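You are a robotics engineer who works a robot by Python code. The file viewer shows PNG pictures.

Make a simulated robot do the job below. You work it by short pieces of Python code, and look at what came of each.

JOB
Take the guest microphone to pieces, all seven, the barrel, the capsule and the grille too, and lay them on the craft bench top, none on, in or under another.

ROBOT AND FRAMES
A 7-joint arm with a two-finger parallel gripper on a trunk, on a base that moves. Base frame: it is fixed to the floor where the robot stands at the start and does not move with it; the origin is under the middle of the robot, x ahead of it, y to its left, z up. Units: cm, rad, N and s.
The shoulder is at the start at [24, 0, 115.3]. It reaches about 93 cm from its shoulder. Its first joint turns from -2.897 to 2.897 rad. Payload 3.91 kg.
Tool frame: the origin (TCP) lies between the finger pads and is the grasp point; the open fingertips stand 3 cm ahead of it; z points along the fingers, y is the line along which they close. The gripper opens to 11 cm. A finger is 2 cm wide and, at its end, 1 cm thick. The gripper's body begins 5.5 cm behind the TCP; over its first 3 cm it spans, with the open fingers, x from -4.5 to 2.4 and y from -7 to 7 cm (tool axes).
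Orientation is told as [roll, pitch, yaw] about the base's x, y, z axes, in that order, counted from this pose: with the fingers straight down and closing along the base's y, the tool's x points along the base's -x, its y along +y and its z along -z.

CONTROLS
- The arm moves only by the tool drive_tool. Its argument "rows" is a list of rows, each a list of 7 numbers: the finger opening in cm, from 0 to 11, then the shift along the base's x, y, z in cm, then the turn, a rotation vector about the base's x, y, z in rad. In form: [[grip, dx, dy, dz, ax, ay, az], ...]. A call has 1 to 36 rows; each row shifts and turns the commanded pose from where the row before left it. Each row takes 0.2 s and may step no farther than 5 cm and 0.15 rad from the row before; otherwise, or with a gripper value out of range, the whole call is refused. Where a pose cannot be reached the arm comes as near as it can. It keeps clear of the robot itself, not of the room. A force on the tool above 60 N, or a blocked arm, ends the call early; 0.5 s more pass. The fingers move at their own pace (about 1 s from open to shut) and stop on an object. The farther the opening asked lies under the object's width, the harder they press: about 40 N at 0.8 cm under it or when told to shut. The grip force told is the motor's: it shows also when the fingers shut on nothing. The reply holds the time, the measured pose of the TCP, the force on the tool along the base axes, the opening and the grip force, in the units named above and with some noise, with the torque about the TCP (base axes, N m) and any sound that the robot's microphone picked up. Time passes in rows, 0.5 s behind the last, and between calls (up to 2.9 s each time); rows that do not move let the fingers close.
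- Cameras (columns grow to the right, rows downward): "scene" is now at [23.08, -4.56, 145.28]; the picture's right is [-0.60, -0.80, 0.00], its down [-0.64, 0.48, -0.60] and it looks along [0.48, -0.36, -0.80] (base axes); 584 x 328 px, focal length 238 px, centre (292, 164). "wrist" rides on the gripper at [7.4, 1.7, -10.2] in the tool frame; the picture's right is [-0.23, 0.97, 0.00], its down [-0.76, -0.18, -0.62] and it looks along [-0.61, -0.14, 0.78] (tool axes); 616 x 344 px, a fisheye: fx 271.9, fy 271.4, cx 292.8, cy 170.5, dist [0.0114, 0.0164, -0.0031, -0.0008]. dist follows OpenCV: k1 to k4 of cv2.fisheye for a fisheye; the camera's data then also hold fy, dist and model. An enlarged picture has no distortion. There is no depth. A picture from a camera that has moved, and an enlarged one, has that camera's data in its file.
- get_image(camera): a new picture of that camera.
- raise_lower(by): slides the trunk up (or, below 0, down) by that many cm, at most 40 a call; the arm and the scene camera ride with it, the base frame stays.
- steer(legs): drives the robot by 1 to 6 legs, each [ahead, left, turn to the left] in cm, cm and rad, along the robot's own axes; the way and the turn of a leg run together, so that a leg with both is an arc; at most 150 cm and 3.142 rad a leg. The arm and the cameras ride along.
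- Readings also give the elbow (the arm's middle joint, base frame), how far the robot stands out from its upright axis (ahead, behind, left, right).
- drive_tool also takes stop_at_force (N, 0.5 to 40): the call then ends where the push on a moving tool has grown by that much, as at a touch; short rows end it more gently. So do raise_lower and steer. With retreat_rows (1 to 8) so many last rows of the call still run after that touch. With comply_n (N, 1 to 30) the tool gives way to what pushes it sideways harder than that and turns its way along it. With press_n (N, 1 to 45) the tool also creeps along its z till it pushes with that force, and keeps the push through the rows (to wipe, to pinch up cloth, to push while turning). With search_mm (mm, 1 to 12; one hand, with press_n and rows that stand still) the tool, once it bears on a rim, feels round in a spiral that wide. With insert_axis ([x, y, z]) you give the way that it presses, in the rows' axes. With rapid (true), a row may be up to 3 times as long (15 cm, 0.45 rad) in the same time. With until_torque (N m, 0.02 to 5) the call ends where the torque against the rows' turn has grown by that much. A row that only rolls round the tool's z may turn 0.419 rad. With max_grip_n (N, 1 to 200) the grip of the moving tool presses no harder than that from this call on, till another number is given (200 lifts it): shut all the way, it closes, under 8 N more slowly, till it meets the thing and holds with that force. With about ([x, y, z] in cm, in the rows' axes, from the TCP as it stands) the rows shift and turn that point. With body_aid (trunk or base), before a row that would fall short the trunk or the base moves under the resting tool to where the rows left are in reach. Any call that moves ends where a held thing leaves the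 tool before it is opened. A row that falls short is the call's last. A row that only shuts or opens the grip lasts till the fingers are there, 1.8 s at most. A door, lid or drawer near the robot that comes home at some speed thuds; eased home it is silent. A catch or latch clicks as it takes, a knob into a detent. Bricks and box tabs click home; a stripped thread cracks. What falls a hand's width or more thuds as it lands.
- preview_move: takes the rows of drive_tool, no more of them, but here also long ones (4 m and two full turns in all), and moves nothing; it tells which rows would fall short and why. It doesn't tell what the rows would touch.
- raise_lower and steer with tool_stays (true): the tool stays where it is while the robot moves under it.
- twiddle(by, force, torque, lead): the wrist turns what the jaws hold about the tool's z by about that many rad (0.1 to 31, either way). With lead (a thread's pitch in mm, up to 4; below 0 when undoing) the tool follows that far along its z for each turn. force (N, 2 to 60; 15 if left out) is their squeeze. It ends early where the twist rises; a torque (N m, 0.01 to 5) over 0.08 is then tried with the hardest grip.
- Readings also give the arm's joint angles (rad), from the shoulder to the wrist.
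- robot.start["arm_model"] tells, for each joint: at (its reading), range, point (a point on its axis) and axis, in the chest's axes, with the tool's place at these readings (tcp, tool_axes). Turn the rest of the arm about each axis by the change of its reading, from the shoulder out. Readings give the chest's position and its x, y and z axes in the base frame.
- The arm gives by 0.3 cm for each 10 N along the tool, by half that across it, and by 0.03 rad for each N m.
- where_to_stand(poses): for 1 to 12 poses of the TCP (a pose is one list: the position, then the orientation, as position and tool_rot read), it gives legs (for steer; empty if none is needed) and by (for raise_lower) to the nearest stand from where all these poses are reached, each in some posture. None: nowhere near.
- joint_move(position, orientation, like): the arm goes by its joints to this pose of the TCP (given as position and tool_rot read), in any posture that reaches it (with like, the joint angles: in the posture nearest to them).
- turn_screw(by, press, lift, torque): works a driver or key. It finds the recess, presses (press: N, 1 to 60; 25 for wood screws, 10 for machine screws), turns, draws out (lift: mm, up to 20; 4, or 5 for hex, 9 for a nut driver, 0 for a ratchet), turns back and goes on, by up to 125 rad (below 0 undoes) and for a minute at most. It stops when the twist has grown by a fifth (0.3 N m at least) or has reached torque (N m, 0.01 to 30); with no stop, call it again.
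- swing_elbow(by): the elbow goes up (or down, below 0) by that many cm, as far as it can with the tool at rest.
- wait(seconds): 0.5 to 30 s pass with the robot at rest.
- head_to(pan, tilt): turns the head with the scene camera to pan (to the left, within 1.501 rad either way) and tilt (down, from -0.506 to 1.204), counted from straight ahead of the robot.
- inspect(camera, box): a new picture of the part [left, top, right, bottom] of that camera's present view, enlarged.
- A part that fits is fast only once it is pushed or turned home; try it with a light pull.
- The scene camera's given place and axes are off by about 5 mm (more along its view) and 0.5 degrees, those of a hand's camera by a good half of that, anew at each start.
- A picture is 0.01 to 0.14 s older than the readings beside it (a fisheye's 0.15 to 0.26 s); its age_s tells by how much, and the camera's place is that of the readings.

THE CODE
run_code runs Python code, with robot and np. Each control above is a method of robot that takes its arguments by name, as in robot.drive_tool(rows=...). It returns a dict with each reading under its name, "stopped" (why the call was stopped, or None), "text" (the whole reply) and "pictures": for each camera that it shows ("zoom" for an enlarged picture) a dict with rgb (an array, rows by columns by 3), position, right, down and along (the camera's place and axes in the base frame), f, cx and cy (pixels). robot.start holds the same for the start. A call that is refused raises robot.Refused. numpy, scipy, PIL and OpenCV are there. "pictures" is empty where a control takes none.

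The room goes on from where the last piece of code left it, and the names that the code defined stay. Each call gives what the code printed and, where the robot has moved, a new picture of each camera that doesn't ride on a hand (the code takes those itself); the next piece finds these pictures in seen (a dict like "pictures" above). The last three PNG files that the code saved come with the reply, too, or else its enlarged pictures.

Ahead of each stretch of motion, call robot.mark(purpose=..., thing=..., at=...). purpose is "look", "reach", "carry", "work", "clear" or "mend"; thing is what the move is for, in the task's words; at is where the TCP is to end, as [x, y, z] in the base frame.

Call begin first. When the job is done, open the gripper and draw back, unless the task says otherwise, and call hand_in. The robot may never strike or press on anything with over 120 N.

Request:
begin()

```text
The code runs in /workdir/runs/start0.
time_s: 0.0
position: [25.33, -30.53, 120.83]
tool_rot: [0.0, 0.0, 0.0]
contact_force: [0.7, 0.1, -0.1]
ft_torque: [0.02, 0.0, -0.01]
gripper_width: 11.03
finger_force: 0.1
joint angles: [0.447, 1.759, 0.866, 2.161, 0.974, 2.011, 0.328]
elbow: [54.51, -17.32, 124.12]
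trunk travel left (down, up): [-66.8, 1.5]
robot x, y, heading: [-0.12, 0.25, -0.001]
stands out: [61.4, 34.0, 34.0, 37.5]
chest position: [14.09, -0.16, 115.26]
chest axes: [[1.0, 0.0, 0.0], [0.0, 1.0, 0.0], [0.0, 0.0, 1.0]]
head pan, tilt: [-0.644, 0.93]
at 0 s; pictures: scene
```

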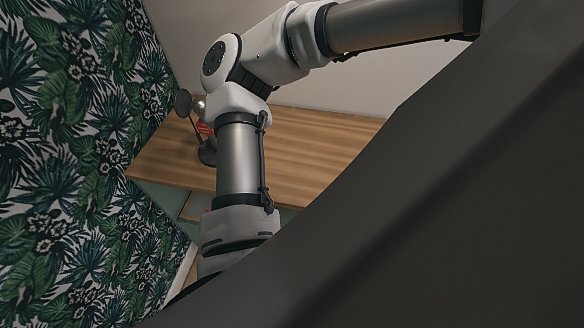

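```python
import numpy as np, json
from PIL import Image
s=robot.start
for k,v in s.items():
    if k not in('pictures',): print(k, v)
for k,p in s['pictures'].items():
    print(k,{a:b for a,b in p.items() if a!='rgb'})
r=robot.get_image(camera='wrist')
p=r['pictures']['wrist']
print({a:b for a,b in p.items() if a!='rgb'})
Image.fromarray(p['rgb']).resize((1232,688),Image.LANCZOS).save('w0.png')
r=robot.inspect(camera='scene',box=[120,60,400,230])
print(r['text'])
```

```text
stopped None
text time_s: 0.0
position: [25.33, -30.53, 120.83]
tool_rot: [0.0, 0.0, 0.0]
contact_force: [0.7, 0.1, -0.1]
ft_torque: [0.02, 0.0, -0.01]
gripper_width: 11.03
finger_force: 0.1
joint angles: [0.447, 1.759, 0.866, 2.161, 0.974, 2.011, 0.328]
elbow: [54.51, -17.32, 124.12]
trunk travel left (down, up): [-66.8, 1.5]
robot x, y, heading: [-0.12, 0.25, -0.001]
stands out: [61.4, 34.0, 34.0, 37.5]
chest position: [14.09, -0.16, 115.26]
chest axes: [[1.0, 0.0, 0.0], [0.0, 1.0, 0.0], [0.0, 0.0, 1.0]]
head pan, tilt: [-0.644, 0.93]
time_s 0.0
position [25.33, -30.53, 120.83]
tool_rot [0.0, 0.0, 0.0]
contact_force [0.7, 0.1, -0.1]
ft_torque [0.02, 0.0, -0.01]
gripper_width 11.03
finger_force 0.1
joint angles [0.447, 1.759, 0.866, 2.161, 0.974, 2.011, 0.328]
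elbow [54.51, -17.32, 124.12]
trunk travel left (down, up) [-66.8, 1.5]
robot x, y, heading [-0.12, 0.25, -0.001]
stands out [61.4, 34.0, 34.0, 37.5]
chest position [14.09, -0.16, 115.26]
chest axes [[1.0, 0.0, 0.0], [0.0, 1.0, 0.0], [0.0, 0.0, 1.0]]
head pan, tilt [-0.644, 0.93]
arm_model {'at': [0.44768, 1.75894, 0.86551, 2.16002, 0.9732, 2.00992, 0.3276], 'range': [[-2.86234, 2.86234], [-1.15192, 2.16421], [-2.56563, 2.56563], [0.03491, 2.56563], [-2.86234, 2.86234], [-2.00713, 2.00713], [-3.00197, 3.00197]], 'point': [[10.0, 0.0, 10.0], [10.0, 0.0, 0.0], [19.56, -4.59, 2.02], [40.33, -17.54, 8.98], [32.2, -23.38, 15.68], [11.22, -30.5, 26.09], [11.22, -30.51, 19.09]], 'axis': [[0.0, 0.0, -1.0], [-0.4328, -0.9015, 0.0], [0.8856, -0.4252, 0.187], [-0.1522, -0.646, -0.748], [-0.857, -0.2908, 0.4255], [0.3215, -0.9469, 0.0002], [-0.0003, -0.0002, -1.0]], 'slides': [False, False, False, False, False, False, False], 'tcp': [11.21, -30.51, 5.59], 'tool_axes': [[-1.0, 0.0003, 0.0003], [0.0003, 1.0, -0.0002], [-0.0003, -0.0002, -1.0]]}
scene {'position': array([ 23.08,  -4.56, 145.28]), 'right': array([-0.5999, -0.8001,  0.    ]), 'down': array([-0.6413,  0.4808, -0.598 ]), 'along': array([ 0.4785, -0.3587, -0.8015]), 'f': 238.2, 'cx': 292.0, 'cy': 164.0, 'age_s': 0.035}
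wrist {'position': array([ 17.93, -28.76, 131.21]), 'right': array([ 0.2277,  0.9738, -0.0011]), 'down': array([ 0.7612, -0.1772,  0.6238]), 'along': array([ 0.6073, -0.1429, -0.7816]), 'f': 271.9, 'cx': 292.8, 'cy': 170.5, 'fy': 271.4, 'dist': array([ 0.0114,  0.0164, -0.0031, -0.0008]), 'model': 'fisheye', 'age_s': 0.241}
{'position': array([ 17.93, -28.76, 131.21]), 'right': array([ 0.2277,  0.9738, -0.0011]), 'down': array([ 0.7612, -0.1772,  0.6238]), 'along': array([ 0.6073, -0.1429, -0.7816]), 'f': 271.9, 'cx': 292.8, 'cy': 170.5, 'fy': 271.4, 'dist': array([ 0.0114,  0.0164, -0.0031, -0.0008]), 'model': 'fisheye', 'age_s': 0.241}
1.93 times; it has an f, cx and cy of its own
at 0 s; pictures: w0.png
```

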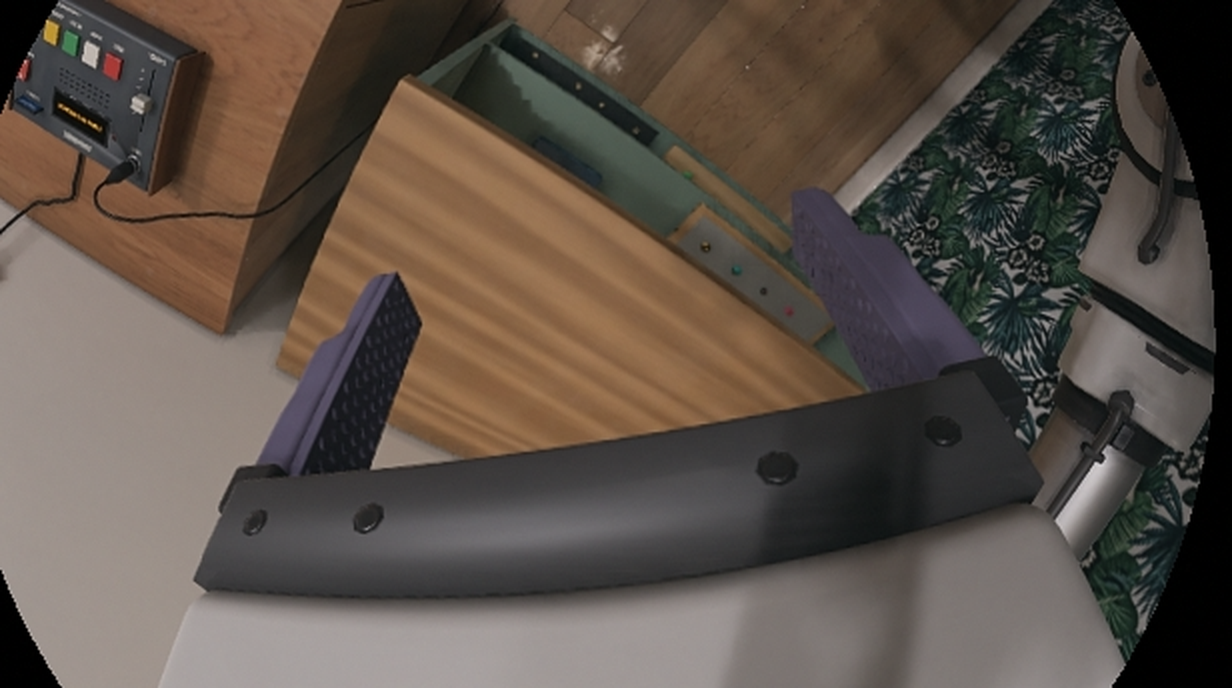

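```python
r=robot.inspect(camera='scene',box=[120,60,300,200])
r=robot.inspect(camera='scene',box=[160,80,260,180])
```

```text
at 0 s; pictures: 004_zoom.png, 005_zoom.png
```

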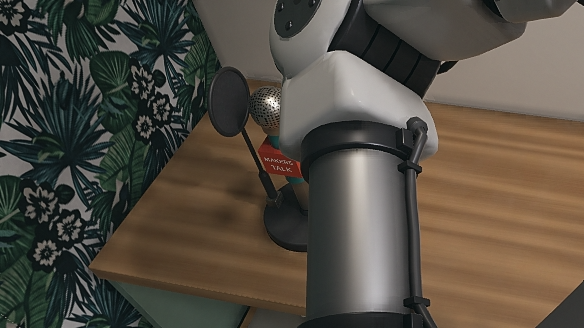

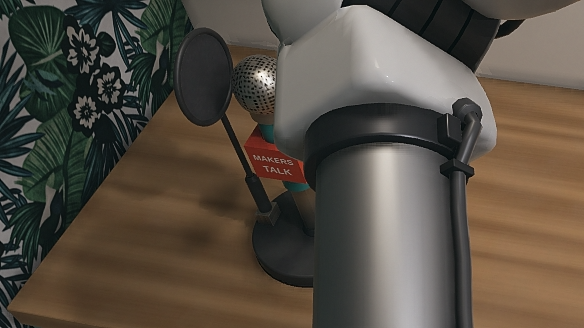

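```python
robot.mark(purpose="look",thing="guest microphone and room",at=[25.3,-30.5,120.8])
def save(p,name,sc=2):
    im=Image.fromarray(p['rgb']); im=im.resize((im.width*sc,im.height*sc),Image.LANCZOS); im.save(name)
r=robot.head_to(pan=-1.45,tilt=0.75)
print(r['text'])
p=r['pictures'].get('scene') or robot.get_image(camera='scene')['pictures']['scene']
save(p,'a.png'); PA=p
r=robot.head_to(pan=0.1,tilt=0.6)
p=r['pictures'].get('scene') or robot.get_image(camera='scene')['pictures']['scene']
save(p,'b.png'); PB=p
```

```text
time_s: 1.5
position: [25.33, -30.53, 120.83]
tool_rot: [0.0, 0.0, 0.0]
contact_force: [0.1, 0.9, -0.2]
ft_torque: [0.01, -0.01, 0.02]
gripper_width: 11.03
finger_force: 0.1
joint angles: [0.447, 1.759, 0.866, 2.161, 0.974, 2.011, 0.328]
elbow: [54.51, -17.32, 124.12]
trunk travel left (down, up): [-66.8, 1.5]
robot x, y, heading: [-0.12, 0.25, -0.001]
stands out: [61.4, 34.0, 34.0, 37.5]
chest position: [14.09, -0.16, 115.26]
chest axes: [[1.0, 0.0, 0.0], [0.0, 1.0, 0.0], [0.0, 0.0, 1.0]]
head pan, tilt: [-1.449, 0.75]
at 4 s; pictures: scene, a.png, b.png
```

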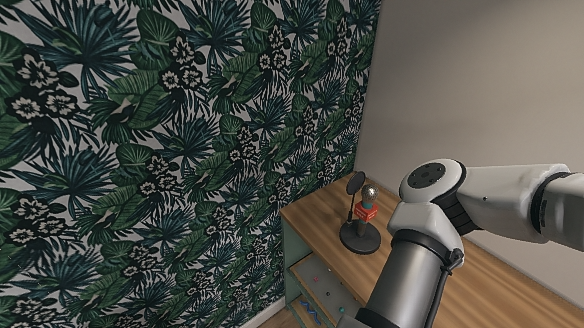

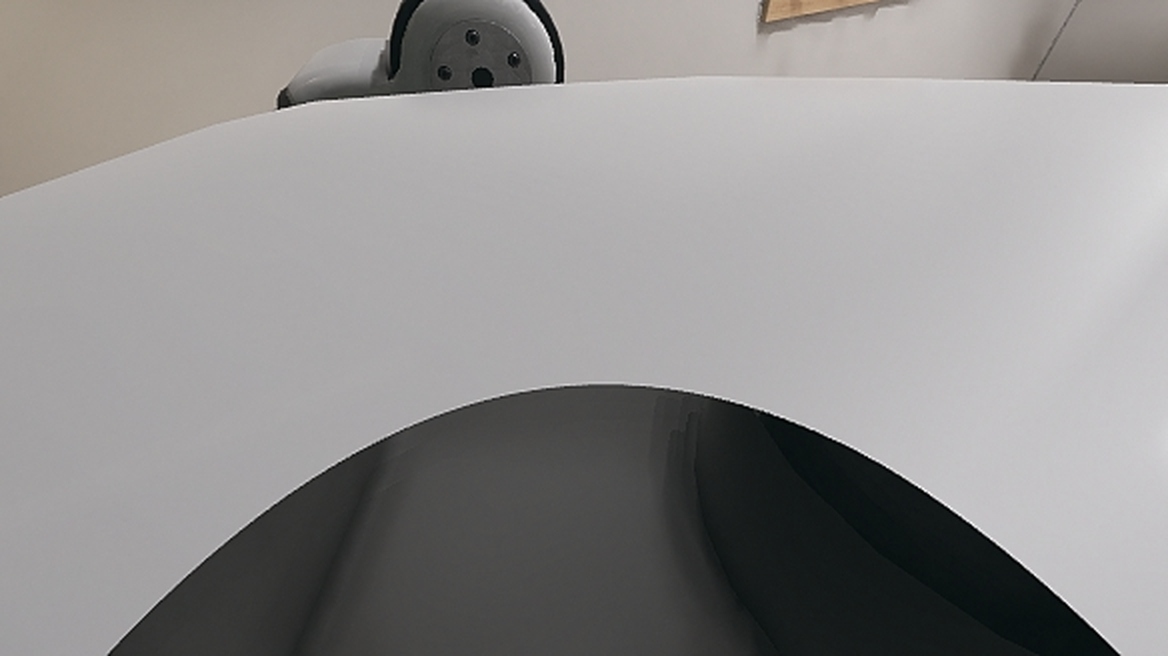

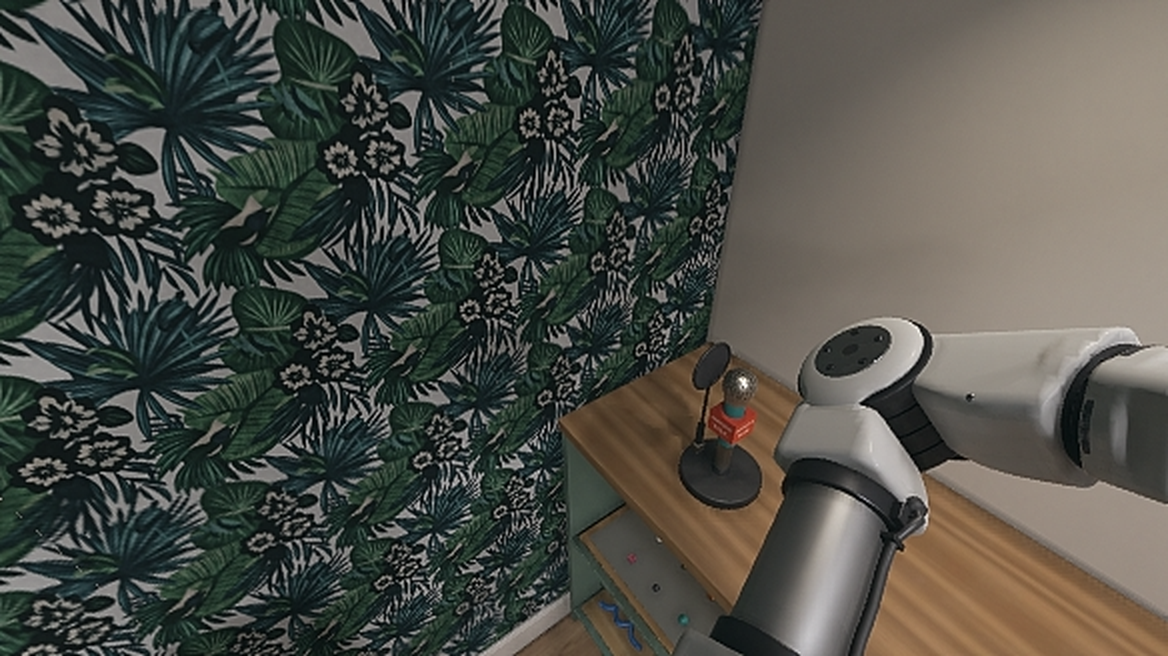

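```python
print({a:b for a,b in PB.items() if a!='rgb'})
r=robot.inspect(camera='scene',box=[310,162,410,262])
z=r['pictures']['zoom']; print(z['rgb'].shape,{a:b for a,b in z.items() if a!='rgb'}); Z0=z
save(z,'z0.png',2)
r=robot.inspect(camera='scene',box=[335,168,395,218])
z=r['pictures']['zoom']; Z1=z
save(z,'z1.png',2)
r=robot.inspect(camera='scene',box=[332,205,392,258])
z=r['pictures']['zoom']; Z2=z
save(z,'z2.png',2)
```

```text
{'position': array([ 26.09,   0.92, 148.06]), 'right': array([ 0.1008, -0.9949,  0.    ]), 'down': array([-0.5615, -0.0569, -0.8255]), 'along': array([ 0.8213,  0.0832, -0.5644]), 'f': 238.2, 'cx': 292.0, 'cy': 164.0, 'age_s': 0.014}
(328, 584, 3) {'position': array([ 26.09,   0.92, 148.06]), 'right': array([ 0.1008, -0.9949,  0.    ]), 'down': array([-0.5615, -0.0569, -0.8255]), 'along': array([ 0.8213,  0.0832, -0.5644]), 'f': 781.2, 'cx': 69.0, 'cy': 6.6, 'age_s': 0.014}
at 4 s; pictures: z0.png, z1.png, z2.png
```

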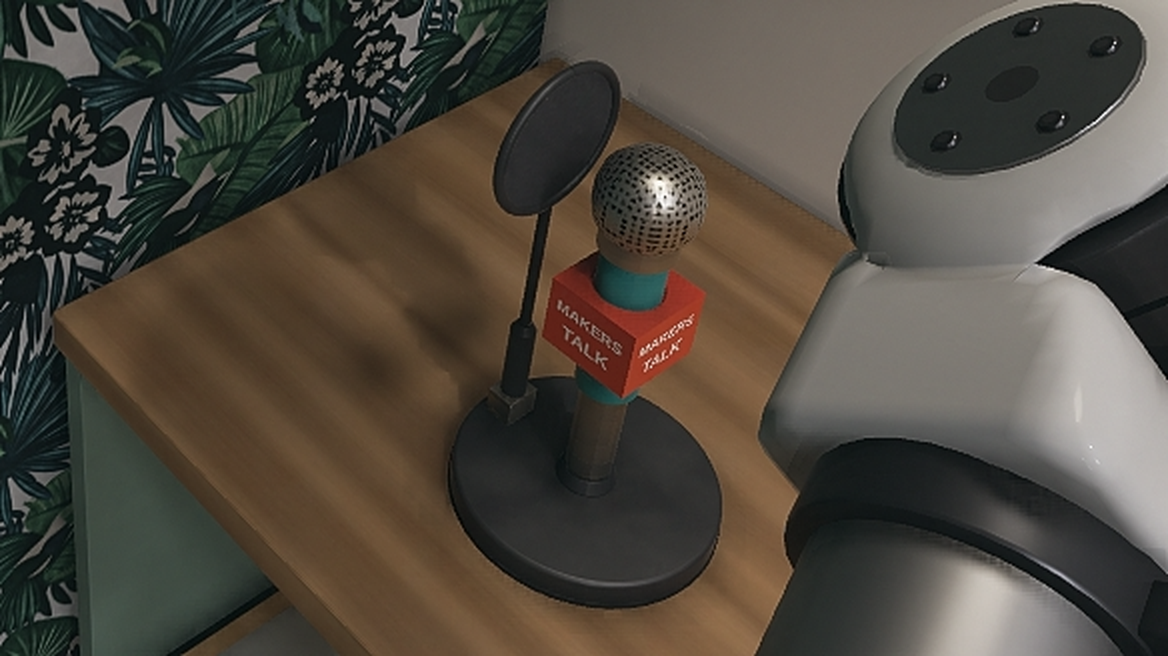

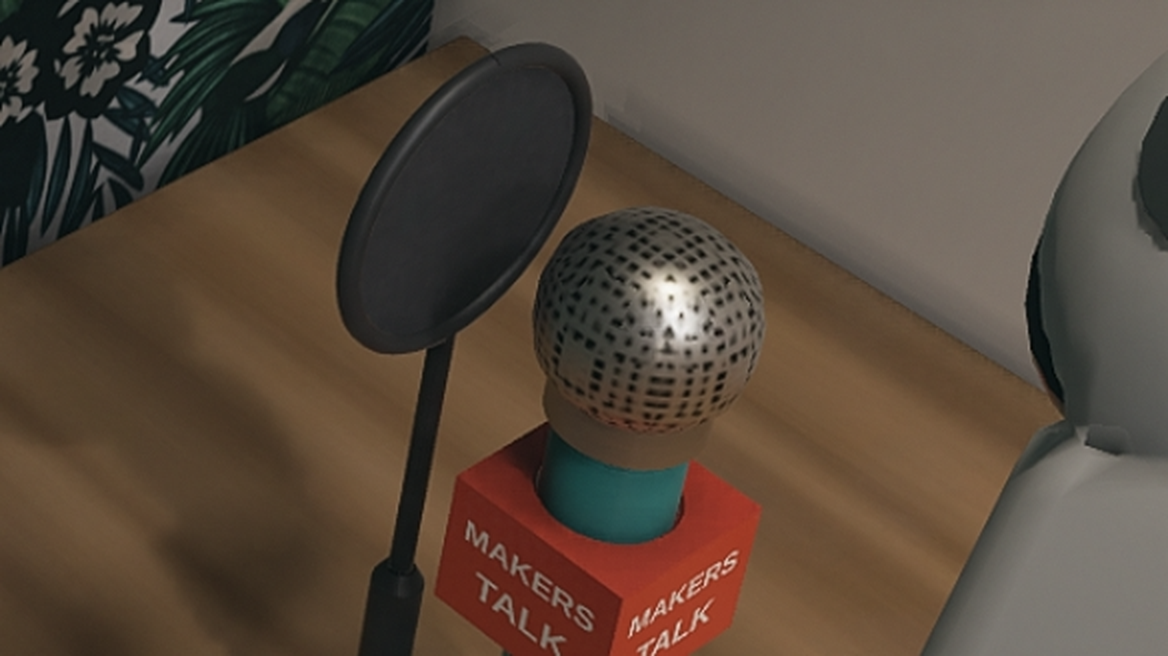

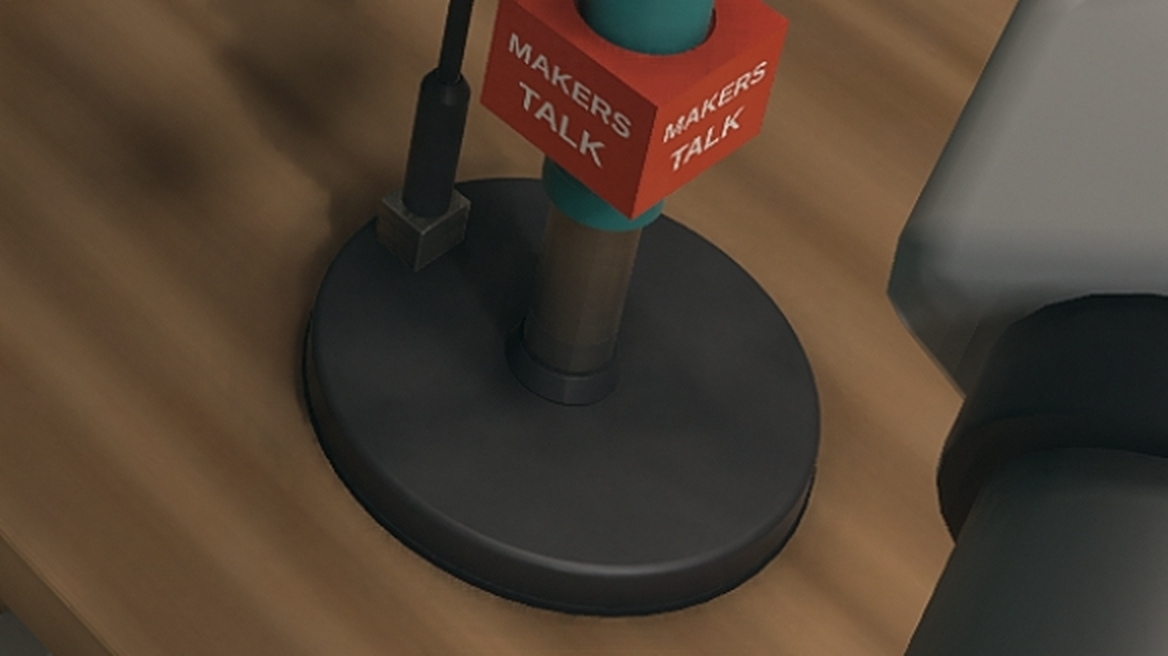

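```python
import cv2
from scipy.spatial.transform import Rotation as Rot
def ray(p,u,v):
    if p.get('model')=='fisheye':
        K=np.array([[p['f'],0,p['cx']],[0,p['fy'],p['cy']],[0,0,1.]])
        xd=(u-p['cx'])/p['f']; yd=(v-p['cy'])/p['fy']; td=np.hypot(xd,yd); t=td; k=p['dist']
        for _ in range(20):
            t=t-(t*(1+k[0]*t**2+k[1]*t**4+k[2]*t**6+k[3]*t**8)-td)/(1+3*k[0]*t**2+5*k[1]*t**4+7*k[2]*t**6+9*k[3]*t**8)
        c=np.array([np.sin(t)*xd/max(td,1e-9),np.sin(t)*yd/max(td,1e-9),np.cos(t)])
    else:
        c=np.array([(u-p['cx'])/p['f'],(v-p['cy'])/p.get('fy',p['f']),1.])
    d=c[0]*np.array(p['right'])+c[1]*np.array(p['down'])+c[2]*np.array(p['along'])
    return np.array(p['position'],float), d/np.linalg.norm(d)
def proj(p,X):
    X=np.asarray(X,float); d=X-np.array(p['position'])
    c=np.stack([d@np.array(p['right']),d@np.array(p['down']),d@np.array(p['along'])],-1)
    if p.get('model')=='fisheye':
        r=np.hypot(c[...,0],c[...,1]); t=np.arctan2(r,c[...,2]); k=p['dist']
        td=t*(1+k[0]*t**2+k[1]*t**4+k[2]*t**6+k[3]*t**8); r=np.maximum(r,1e-9)
        return np.stack([p['cx']+p['f']*td*c[...,0]/r,p['cy']+p['fy']*td*c[...,1]/r],-1)
    return np.stack([p['cx']+p['f']*c[...,0]/c[...,2],p['cy']+p.get('fy',p['f'])*c[...,1]/c[...,2]],-1)
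def onz(p,u,v,z):
    o,d=ray(p,u,v); return o+d*(z-o[2])/d[2]
def tri(obs):
    A=np.zeros((3,3));b=np.zeros(3)
    R=[ray(*o) for o in obs]
    for o,d in R:
        M=np.eye(3)-np.outer(d,d);A+=M;b+=M@o
    X=np.linalg.solve(A,b)
    return X,[round(float(np.linalg.norm(np.cross(X-o,d))),2) for o,d in R]
np.set_printoptions(precision=2,suppress=True)
S0=robot.start['pictures']['scene']; W0=robot.start['pictures']['wrist']
for z in (60,65,70,75,80,85,90):
    print(z,'FL',onz(PB,558/2,420/2,z),onz(S0,123.5,173.5,z),'BL',onz(Z0,555/2,60/2,z),'front pt',onz(PB,720/2,610/2,z),'| wrist FR',onz(W0,403/2,79/2,z),'front',onz(W0,860/2,390/2,z),'BR',onz(W0,277/2,368/2,z),'back',onz(W0,470/2,457/2,z))
print(tri([(PB,279,210),(S0,123.5,173.5)]))
```

```text
60 FL [112.15  16.31  60.  ] [113.73  18.84  60.  ] BL [150.36 -26.59  60.  ] front pt [ 69.38 -18.69  60.  ] | wrist FR [ 24.77 -55.12  60.  ] front [97.76  8.44 60.  ] BR [  66.14 -102.24   60.  ] back [ 98.09 -72.45  60.  ]
65 FL [107.26  15.44  65.  ] [108.41  17.47  65.  ] BL [143.31 -25.03  65.  ] front pt [ 66.92 -17.58  65.  ] | wrist FR [ 24.29 -53.27  65.  ] front [92.15  5.83 65.  ] BR [ 62.76 -97.08  65.  ] back [ 92.47 -69.38  65.  ]
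70 FL [102.38  14.56  70.  ] [103.1  16.1  70. ] BL [136.25 -23.47  70.  ] front pt [ 64.47 -16.46  70.  ] | wrist FR [ 23.81 -51.42  70.  ] front [86.55  3.22 70.  ] BR [ 59.37 -91.92  70.  ] back [ 86.84 -66.32  70.  ]
75 FL [97.49 13.69 75.  ] [97.78 14.72 75.  ] BL [129.19 -21.9   75.  ] front pt [ 62.01 -15.35  75.  ] | wrist FR [ 23.33 -49.57  75.  ] front [80.94  0.61 75.  ] BR [ 55.99 -86.76  75.  ] back [ 81.21 -63.25  75.  ]
80 FL [92.6  12.82 80.  ] [92.47 13.35 80.  ] BL [122.14 -20.34  80.  ] front pt [ 59.55 -14.24  80.  ] | wrist FR [ 22.85 -47.72  80.  ] front [75.34 -2.01 80.  ] BR [ 52.6 -81.6  80. ] back [ 75.58 -60.18  80.  ]
85 FL [87.72 11.94 85.  ] [87.15 11.98 85.  ] BL [115.08 -18.78  85.  ] front pt [ 57.09 -13.12  85.  ] | wrist FR [ 22.37 -45.87  85.  ] front [69.73 -4.62 85.  ] BR [ 49.22 -76.44  85.  ] back [ 69.95 -57.11  85.  ]
90 FL [82.83 11.07 90.  ] [81.84 10.61 90.  ] BL [108.03 -17.22  90.  ] front pt [ 54.63 -12.01  90.  ] | wrist FR [ 21.89 -44.02  90.  ] front [64.13 -7.23 90.  ] BR [ 45.83 -71.28  90.  ] back [ 64.32 -54.05  90.  ]
(array([88.75, 12.25, 83.71]), [0.19, 0.19])
at 4 s; pictures: none, as the robot has not moved
```

```python
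robot.mark(purpose="look",thing="floor in front of the craft bench",at=[25.3,-30.5,120.8])
r=robot.head_to(pan=0.6,tilt=1.0)
PC=r['pictures'].get('scene') or robot.get_image(camera='scene')['pictures']['scene']
save(PC,'a.png')
U=np.array([0.749,0.663,0]);Wd=np.array([0.663,-0.749,0])
for nm,X in (('basectr',onz(Z2,566/2,385/2,87)),('ball',onz(Z1,650/2,320/2,110))):
    print(nm,X,X@U,X@Wd)
```

```text
basectr [ 77.1 -15.6  87. ] 47.40517150738782 62.80696513716473
ball [ 71.31 -13.41 110.  ] 44.51670287157018 57.321103189283235
at 5 s; pictures: scene, a.png
```

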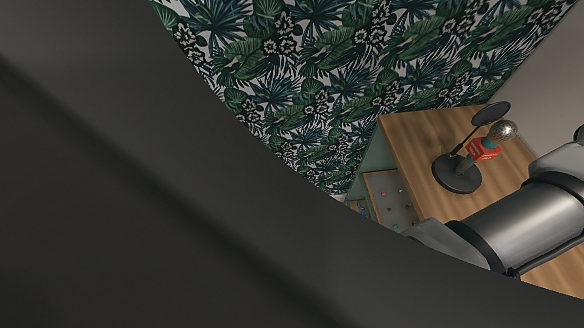

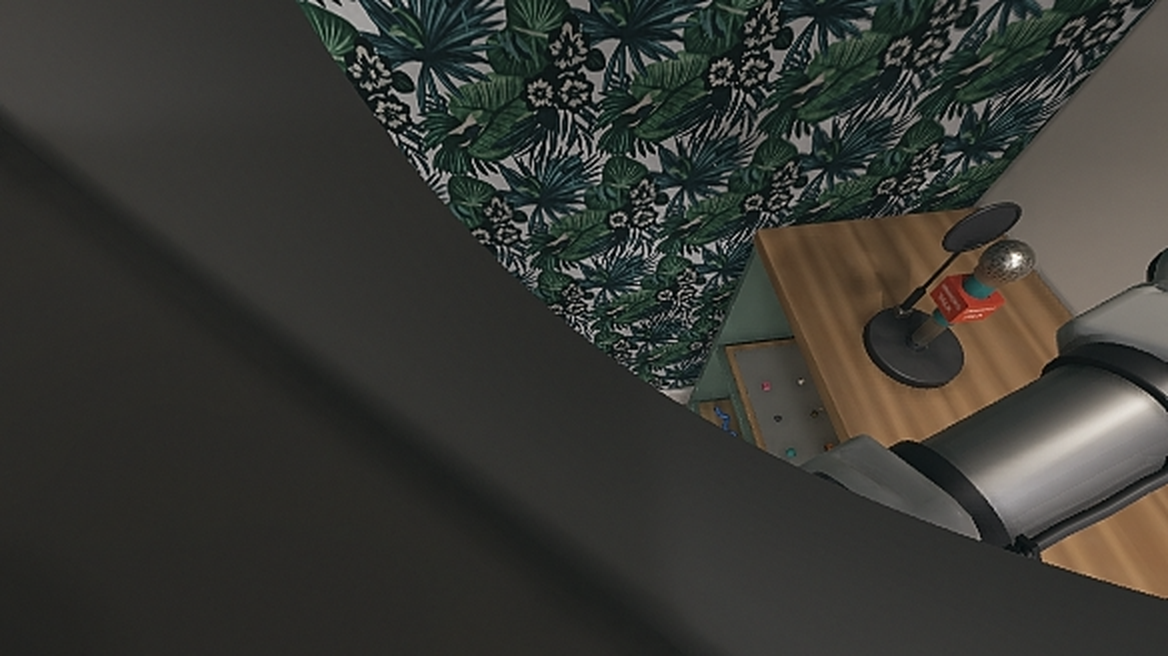

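```python
r=robot.inspect(camera='scene',box=[420,95,540,200]); Z3=r['pictures']['zoom']; save(Z3,'z0.png',2)
r=robot.inspect(camera='scene',box=[455,98,535,150]); Z4=r['pictures']['zoom']; save(Z4,'z1.png',2)
r=robot.inspect(camera='scene',box=[428,140,508,192]); Z5=r['pictures']['zoom']; save(Z5,'z2.png',2)
print({a:b for a,b in Z3.items() if a!='rgb'})
```

```text
{'position': array([ 22.93,   4.04, 144.77]), 'right': array([ 0.56, -0.83,  0.  ]), 'down': array([-0.69, -0.47, -0.54]), 'along': array([ 0.45,  0.31, -0.84]), 'f': 744.0, 'cx': -295.3, 'cy': 215.5, 'age_s': 0.014}
at 5 s; pictures: z0.png, z1.png, z2.png
```

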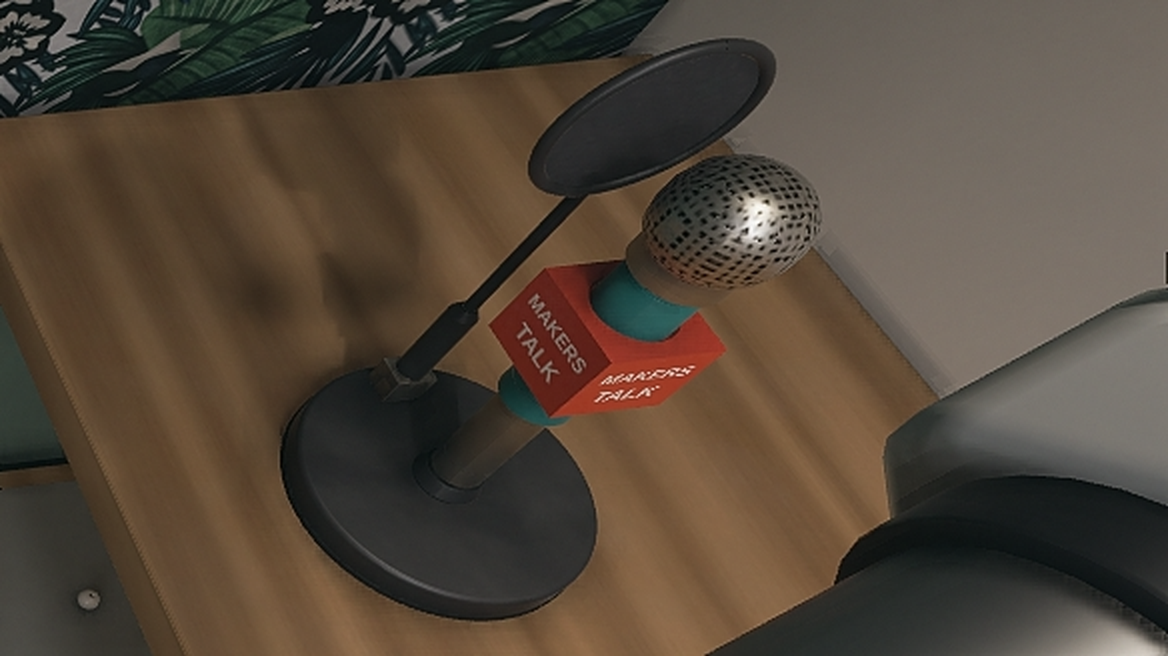

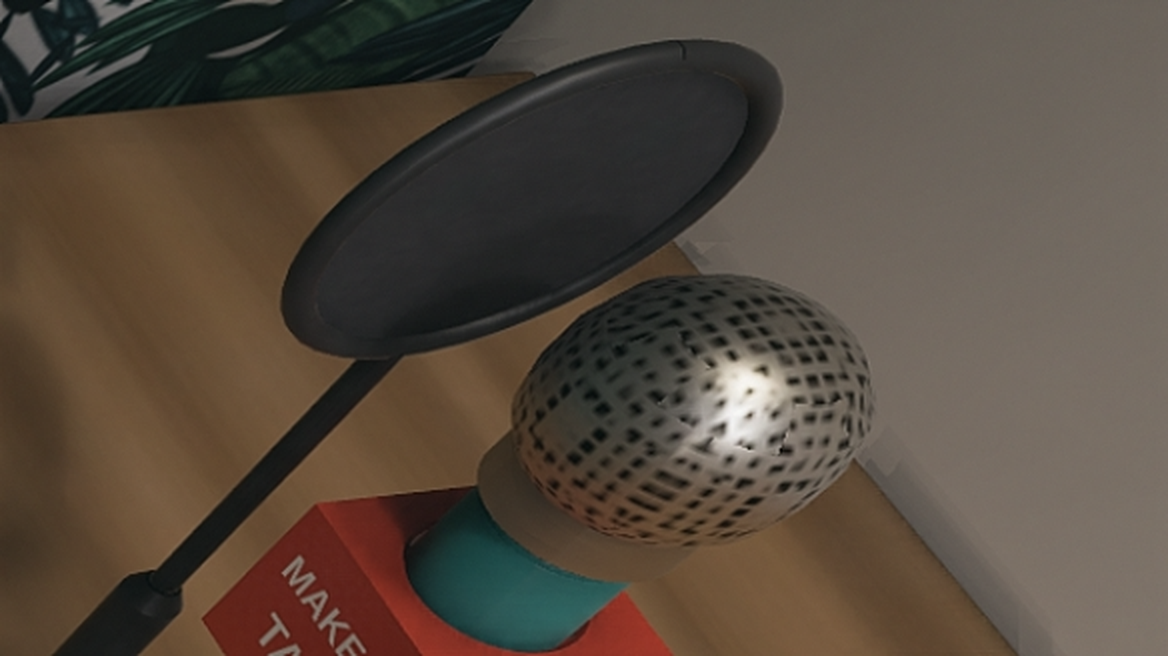

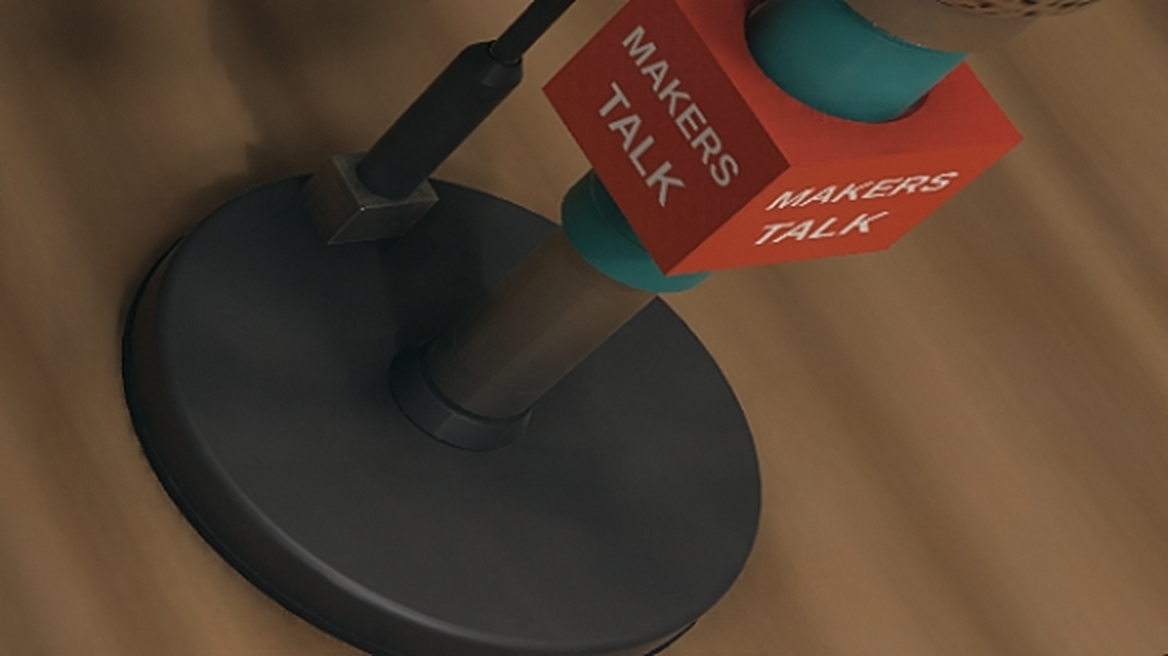

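```python
def h2(p,u,v): return (p,u/2-0.25,v/2-0.25)
def axz(p,u,v,xy):
    o,d=ray(*h2(p,u,v)); t=((np.array(xy)-o[:2])@d[:2])/(d[:2]@d[:2]); return o+t*d
for nm,a,b in [('flag bl',(Z2,482,101),(Z5,543,89)),('flag bn',(Z2,632,218),(Z5,667,274)),('flag tn',(Z2,655,103),(Z5,790,165)),('flag tr',(Z2,789,20),(Z5,1023,138)),('flag tl',(Z1,458,476),(Z4,319,503)),('sock bn',(Z2,417,269),(Z5,330,244))]:
    print(nm,tri([h2(*a),h2(*b)]))
zb=84
ax=onz(*h2(Z2,564,372),zb+2.3)[:2]; print('axis',ax)
print('ball',axz(Z1,650,320,ax))
sock=onz(*h2(Z2,424,205),zb+3.6); print('sock',sock, sock[:2]-ax)
for nm,q in [('sleeve top',(Z2,448,80)),('disc bottom',(Z1,440,335)),('disc ctr',(Z1,464,198)),('disc top',(Z1,495,58))]:
    print(nm,axz(*q,sock[:2]))
AM=robot.start['arm_model']
def fk(q,chest):
    R=np.eye(3);t=np.zeros(3);pts=[]
    for i in range(7):
        a=np.array(AM['axis'][i]);a=a/np.linalg.norm(a);p=np.array(AM['point'][i])
        pts.append(R@p+t+chest)
        Ri=Rot.from_rotvec(a*(q[i]-AM['at'][i])).as_matrix()
        t=R@(p-Ri@p)+t;R=R@Ri
    return R@np.array(AM['tcp'])+t+chest,R@np.array(AM['tool_axes']).T,np.array(pts)
print(fk(robot.start['joint angles'],np.array(robot.start['chest position'])))
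```

```text
flag bl (array([ 80.11, -12.6 ,  93.98]), [0.24, 0.24])
flag bn (array([ 76.21, -15.62,  94.4 ]), [0.24, 0.24])
flag tn (array([ 76.71, -15.7 ,  97.71]), [0.19, 0.19])
flag tr (array([ 79.37, -19.11,  98.14]), [0.24, 0.24])
flag tl (array([ 79.33, -12.36,  98.47]), [0.23, 0.23])
sock bn (array([ 82.39, -12.37,  85.15]), [0.25, 0.25])
axis [ 78.12 -15.79]
ball [ 78.18 -15.58 104.22]
sock [ 82.28 -12.44  87.6 ] [4.16 3.35]
sleeve top [ 82.28 -12.43  92.3 ]
disc bottom [ 82.32 -12.29  99.88]
disc ctr [ 82.33 -12.24 103.93]
disc top [ 82.31 -12.31 107.84]
(array([ 25.34, -30.66, 120.82]), array([[-1.,  0.,  0.],
       [ 0.,  1., -0.],
       [-0., -0., -1.]]), array([[ 24.09,  -0.16, 125.26],
       [ 24.09,  -0.16, 115.26],
       [ 33.65,  -4.74, 117.28],
       [ 54.43, -17.68, 124.24],
       [ 46.3 , -23.52, 130.93],
       [ 25.31, -30.65, 141.32],
       [ 25.32, -30.66, 134.32]]))
at 5 s; pictures: none, as the robot has not moved
```

```python
R0=np.diag([-1.,1,-1])
def Rof(rpy): return Rot.from_euler('xyz',rpy).as_matrix()@R0
def rpyof(R): return Rot.from_matrix(R@R0).as_euler('xyz')
LAST=robot.get_image(camera='scene')
print(LAST.keys())
ST={'p':np.array(robot.start['position']),'R':Rof(robot.start['tool_rot']),'g':11.0,'r':robot.start}
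def upd(r):
    ST['p']=np.array(r['position'],float);ST['R']=Rof(r['tool_rot']);ST['r']=r
    return r
def brief(r):
    print('t',r['time_s'],'pos',r['position'],'rot',r['tool_rot'],'F',r['contact_force'],'T',r['ft_torque'],'w',r['gripper_width'],'ff',r['finger_force'],'\n q',r['joint angles'],'elbow',r['elbow'],'stopped',r['stopped'])
    known=('time_s','position','tool_rot','contact_force','ft_torque','gripper_width','finger_force','joint angles','elbow','trunk travel','robot x','stands out','chest','head pan')
    for l in r['text'].split('\n'):
        if not l.startswith(known): print('  >>',l)
def path(wps,vmax=3.5,wmax=0.12,p0=None,R0_=None,g0=None,smooth=2):
    """rows through waypoints (pos,R,grip) with rounded corners and eased ends"""
    P=[ST['p'] if p0 is None else np.array(p0,float)];Rs=[ST['R'] if R0_ is None else R0_];G=[ST['g'] if g0 is None else g0]
    for p,R,g in wps:
        P.append(P[-1] if p is None else np.array(p,float));Rs.append(Rs[-1] if R is None else R);G.append(G[-1] if g is None else g)
    rv=[Rot.from_matrix(Rs[i+1]@Rs[i].T).as_rotvec() for i in range(len(P)-1)]
    L=np.array([max(np.linalg.norm(P[i+1]-P[i])/vmax,np.linalg.norm(rv[i])/wmax,1e-3) for i in range(len(rv))])
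    C=np.r_[0,np.cumsum(L)];n=int(np.ceil(C[-1]))
    steps=[];pp,RR=P[0],Rs[0];gs=[]
    for k in range(1,n+1):
        s=C[-1]*k/n;i=min(np.searchsorted(C,s-1e-9)-1,len(L)-1);f=(s-C[i])/L[i]
        steps.append((P[i]+f*(P[i+1]-P[i]),Rot.from_rotvec(rv[i]*f).as_matrix()@Rs[i]));gs.append(G[i]+f*(G[i+1]-G[i]))
    seq=[(P[0],Rs[0])]+steps;gs=[G[0]]+gs
    for _ in range(smooth):
        e=[seq[0]]+seq+[seq[-1]];ge=[gs[0]]+gs+[gs[-1]]
        seq=[((a[0]+b[0])/2,Rot.from_rotvec(Rot.from_matrix(b[1]@a[1].T).as_rotvec()/2).as_matrix()@a[1]) for a,b in zip(e[:-1],e[1:])]
        gs=[(a+b)/2 for a,b in zip(ge[:-1],ge[1:])]
    return [[float(np.clip(g,0,11))]+list(map(float,b[0]-a[0]))+list(map(float,Rot.from_matrix(b[1]@a[1].T).as_rotvec())) for a,b,g in zip(seq[:-1],seq[1:],gs[1:])]
def drive(rows,**k):
    r=robot.drive_tool(rows=rows,**k);upd(r);ST['g']=rows[-1][0];brief(r);return r
def pic(c): return robot.get_image(camera=c)['pictures'][c]
def zoom(c,box): return robot.inspect(camera=c,box=[int(round(b)) for b in box])['pictures']['zoom']
yaw=np.radians(39.5)
Rg=Rof([0,-np.pi/4,yaw]);dc=np.array([82.3,-12.4,103.9])
w1=(np.array([57,-31,120.]),Rof([0,-0.45,0.55]),11)
rows=path([w1,(dc-12*Rg[:,2],Rg,11),(dc-2*Rg[:,2],Rg,11)])
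print(len(rows)); print(robot.preview_move(rows=rows)['text'])
```

```text
dict_keys(['stopped', 'text', 'taken', 'pictures'])
21
every row is in reach
at 5 s; pictures: scene
```

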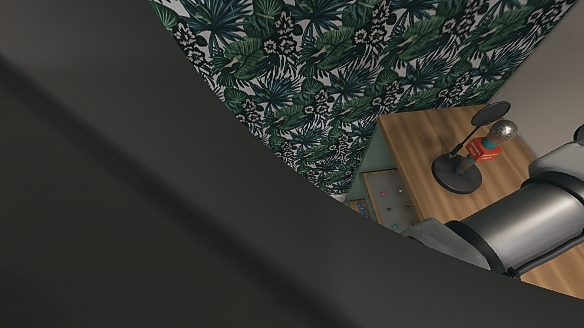

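```python
robot.mark(purpose="reach",thing="pop filter",at=[81.2,-13.3,105.3])
robot.head_to(pan=-0.25,tilt=0.75)
r=drive(path([w1]))
W1=pic('wrist');S1=pic('scene');save(W1,'w.png')
print({a:b for a,b in W1.items() if a!='rgb'})
```

```text
t 9.3 pos [57.08, -30.84, 120.11] rot [-0.004, -0.45, 0.548] F [0.7, -0.3, 0.2] T [0.01, -0.03, -0.02] w 11.03 ff 0.0 
 q [-0.087, 2.032, 1.283, 1.827, 1.386, 2.019, 0.852] elbow [56.05, -0.67, 132.09] stopped None
  >> joints allow a turn about the tool's z of: [2.094, -3.84]
{'position': array([ 46.68, -35.17, 126.28]), 'right': array([-0.33,  0.94,  0.1 ]), 'down': array([0.45, 0.07, 0.89]), 'along': array([ 0.83,  0.34, -0.44]), 'f': 271.9, 'cx': 292.8, 'cy': 170.5, 'fy': 271.4, 'dist': array([ 0.01,  0.02, -0.  , -0.  ]), 'model': 'fisheye', 'age_s': 0.258}
at 9 s; pictures: scene, w.png
```

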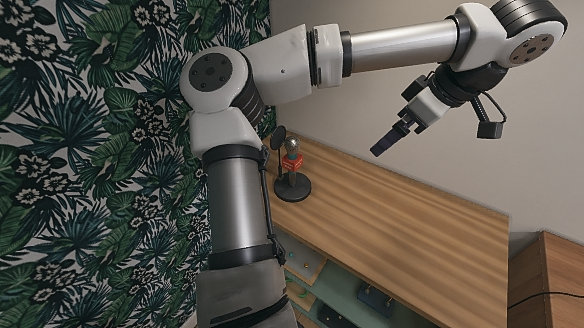

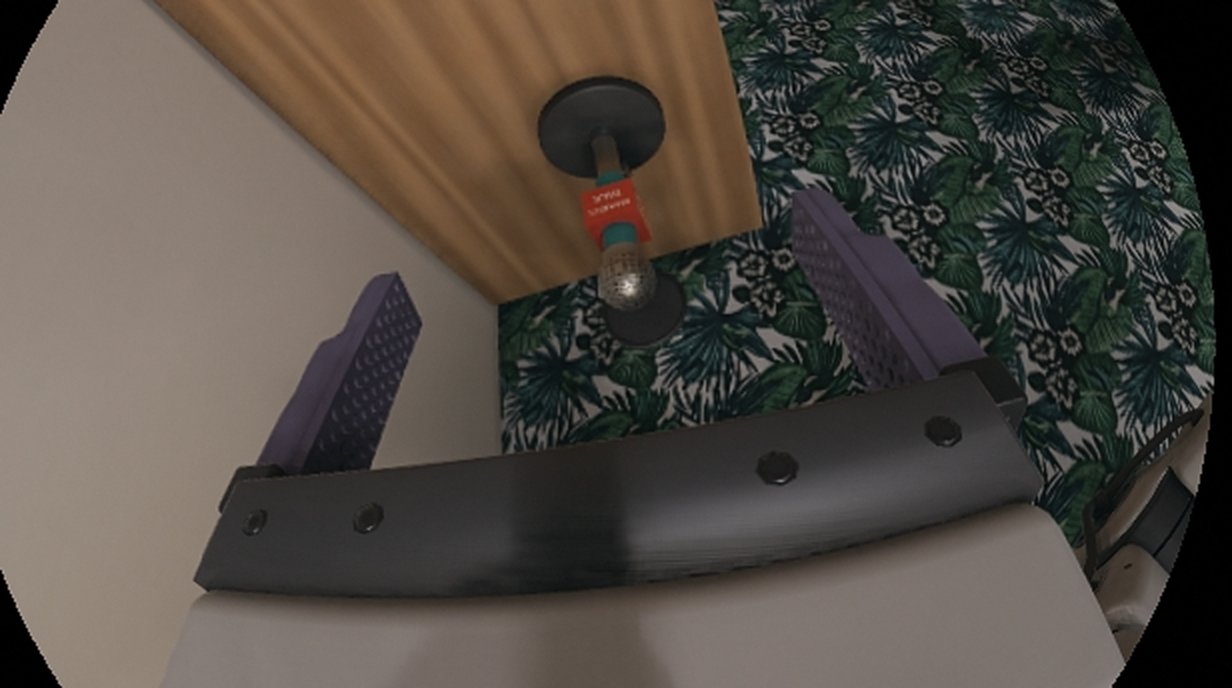

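```python
WZ1=zoom('wrist',[255,30,365,180]);print({a:b for a,b in WZ1.items() if a!='rgb'},WZ1['rgb'].shape)
WZ1a=zoom('wrist',[255,32,358,100]);WZ1b=zoom('wrist',[262,110,365,178]);WZ1c=zoom('wrist',[258,72,361,130])
save(WZ1a,'z0.png');save(WZ1b,'z1.png');save(WZ1c,'z2.png')
```

```text
{'position': array([ 46.68, -35.17, 126.28]), 'right': array([-0.33,  0.94,  0.1 ]), 'down': array([0.45, 0.07, 0.89]), 'along': array([ 0.83,  0.34, -0.44]), 'f': 997.6, 'cx': 235.7, 'cy': 579.9, 'age_s': 0.258} (616, 616, 3)
at 9 s; pictures: z0.png, z1.png, z2.png
```

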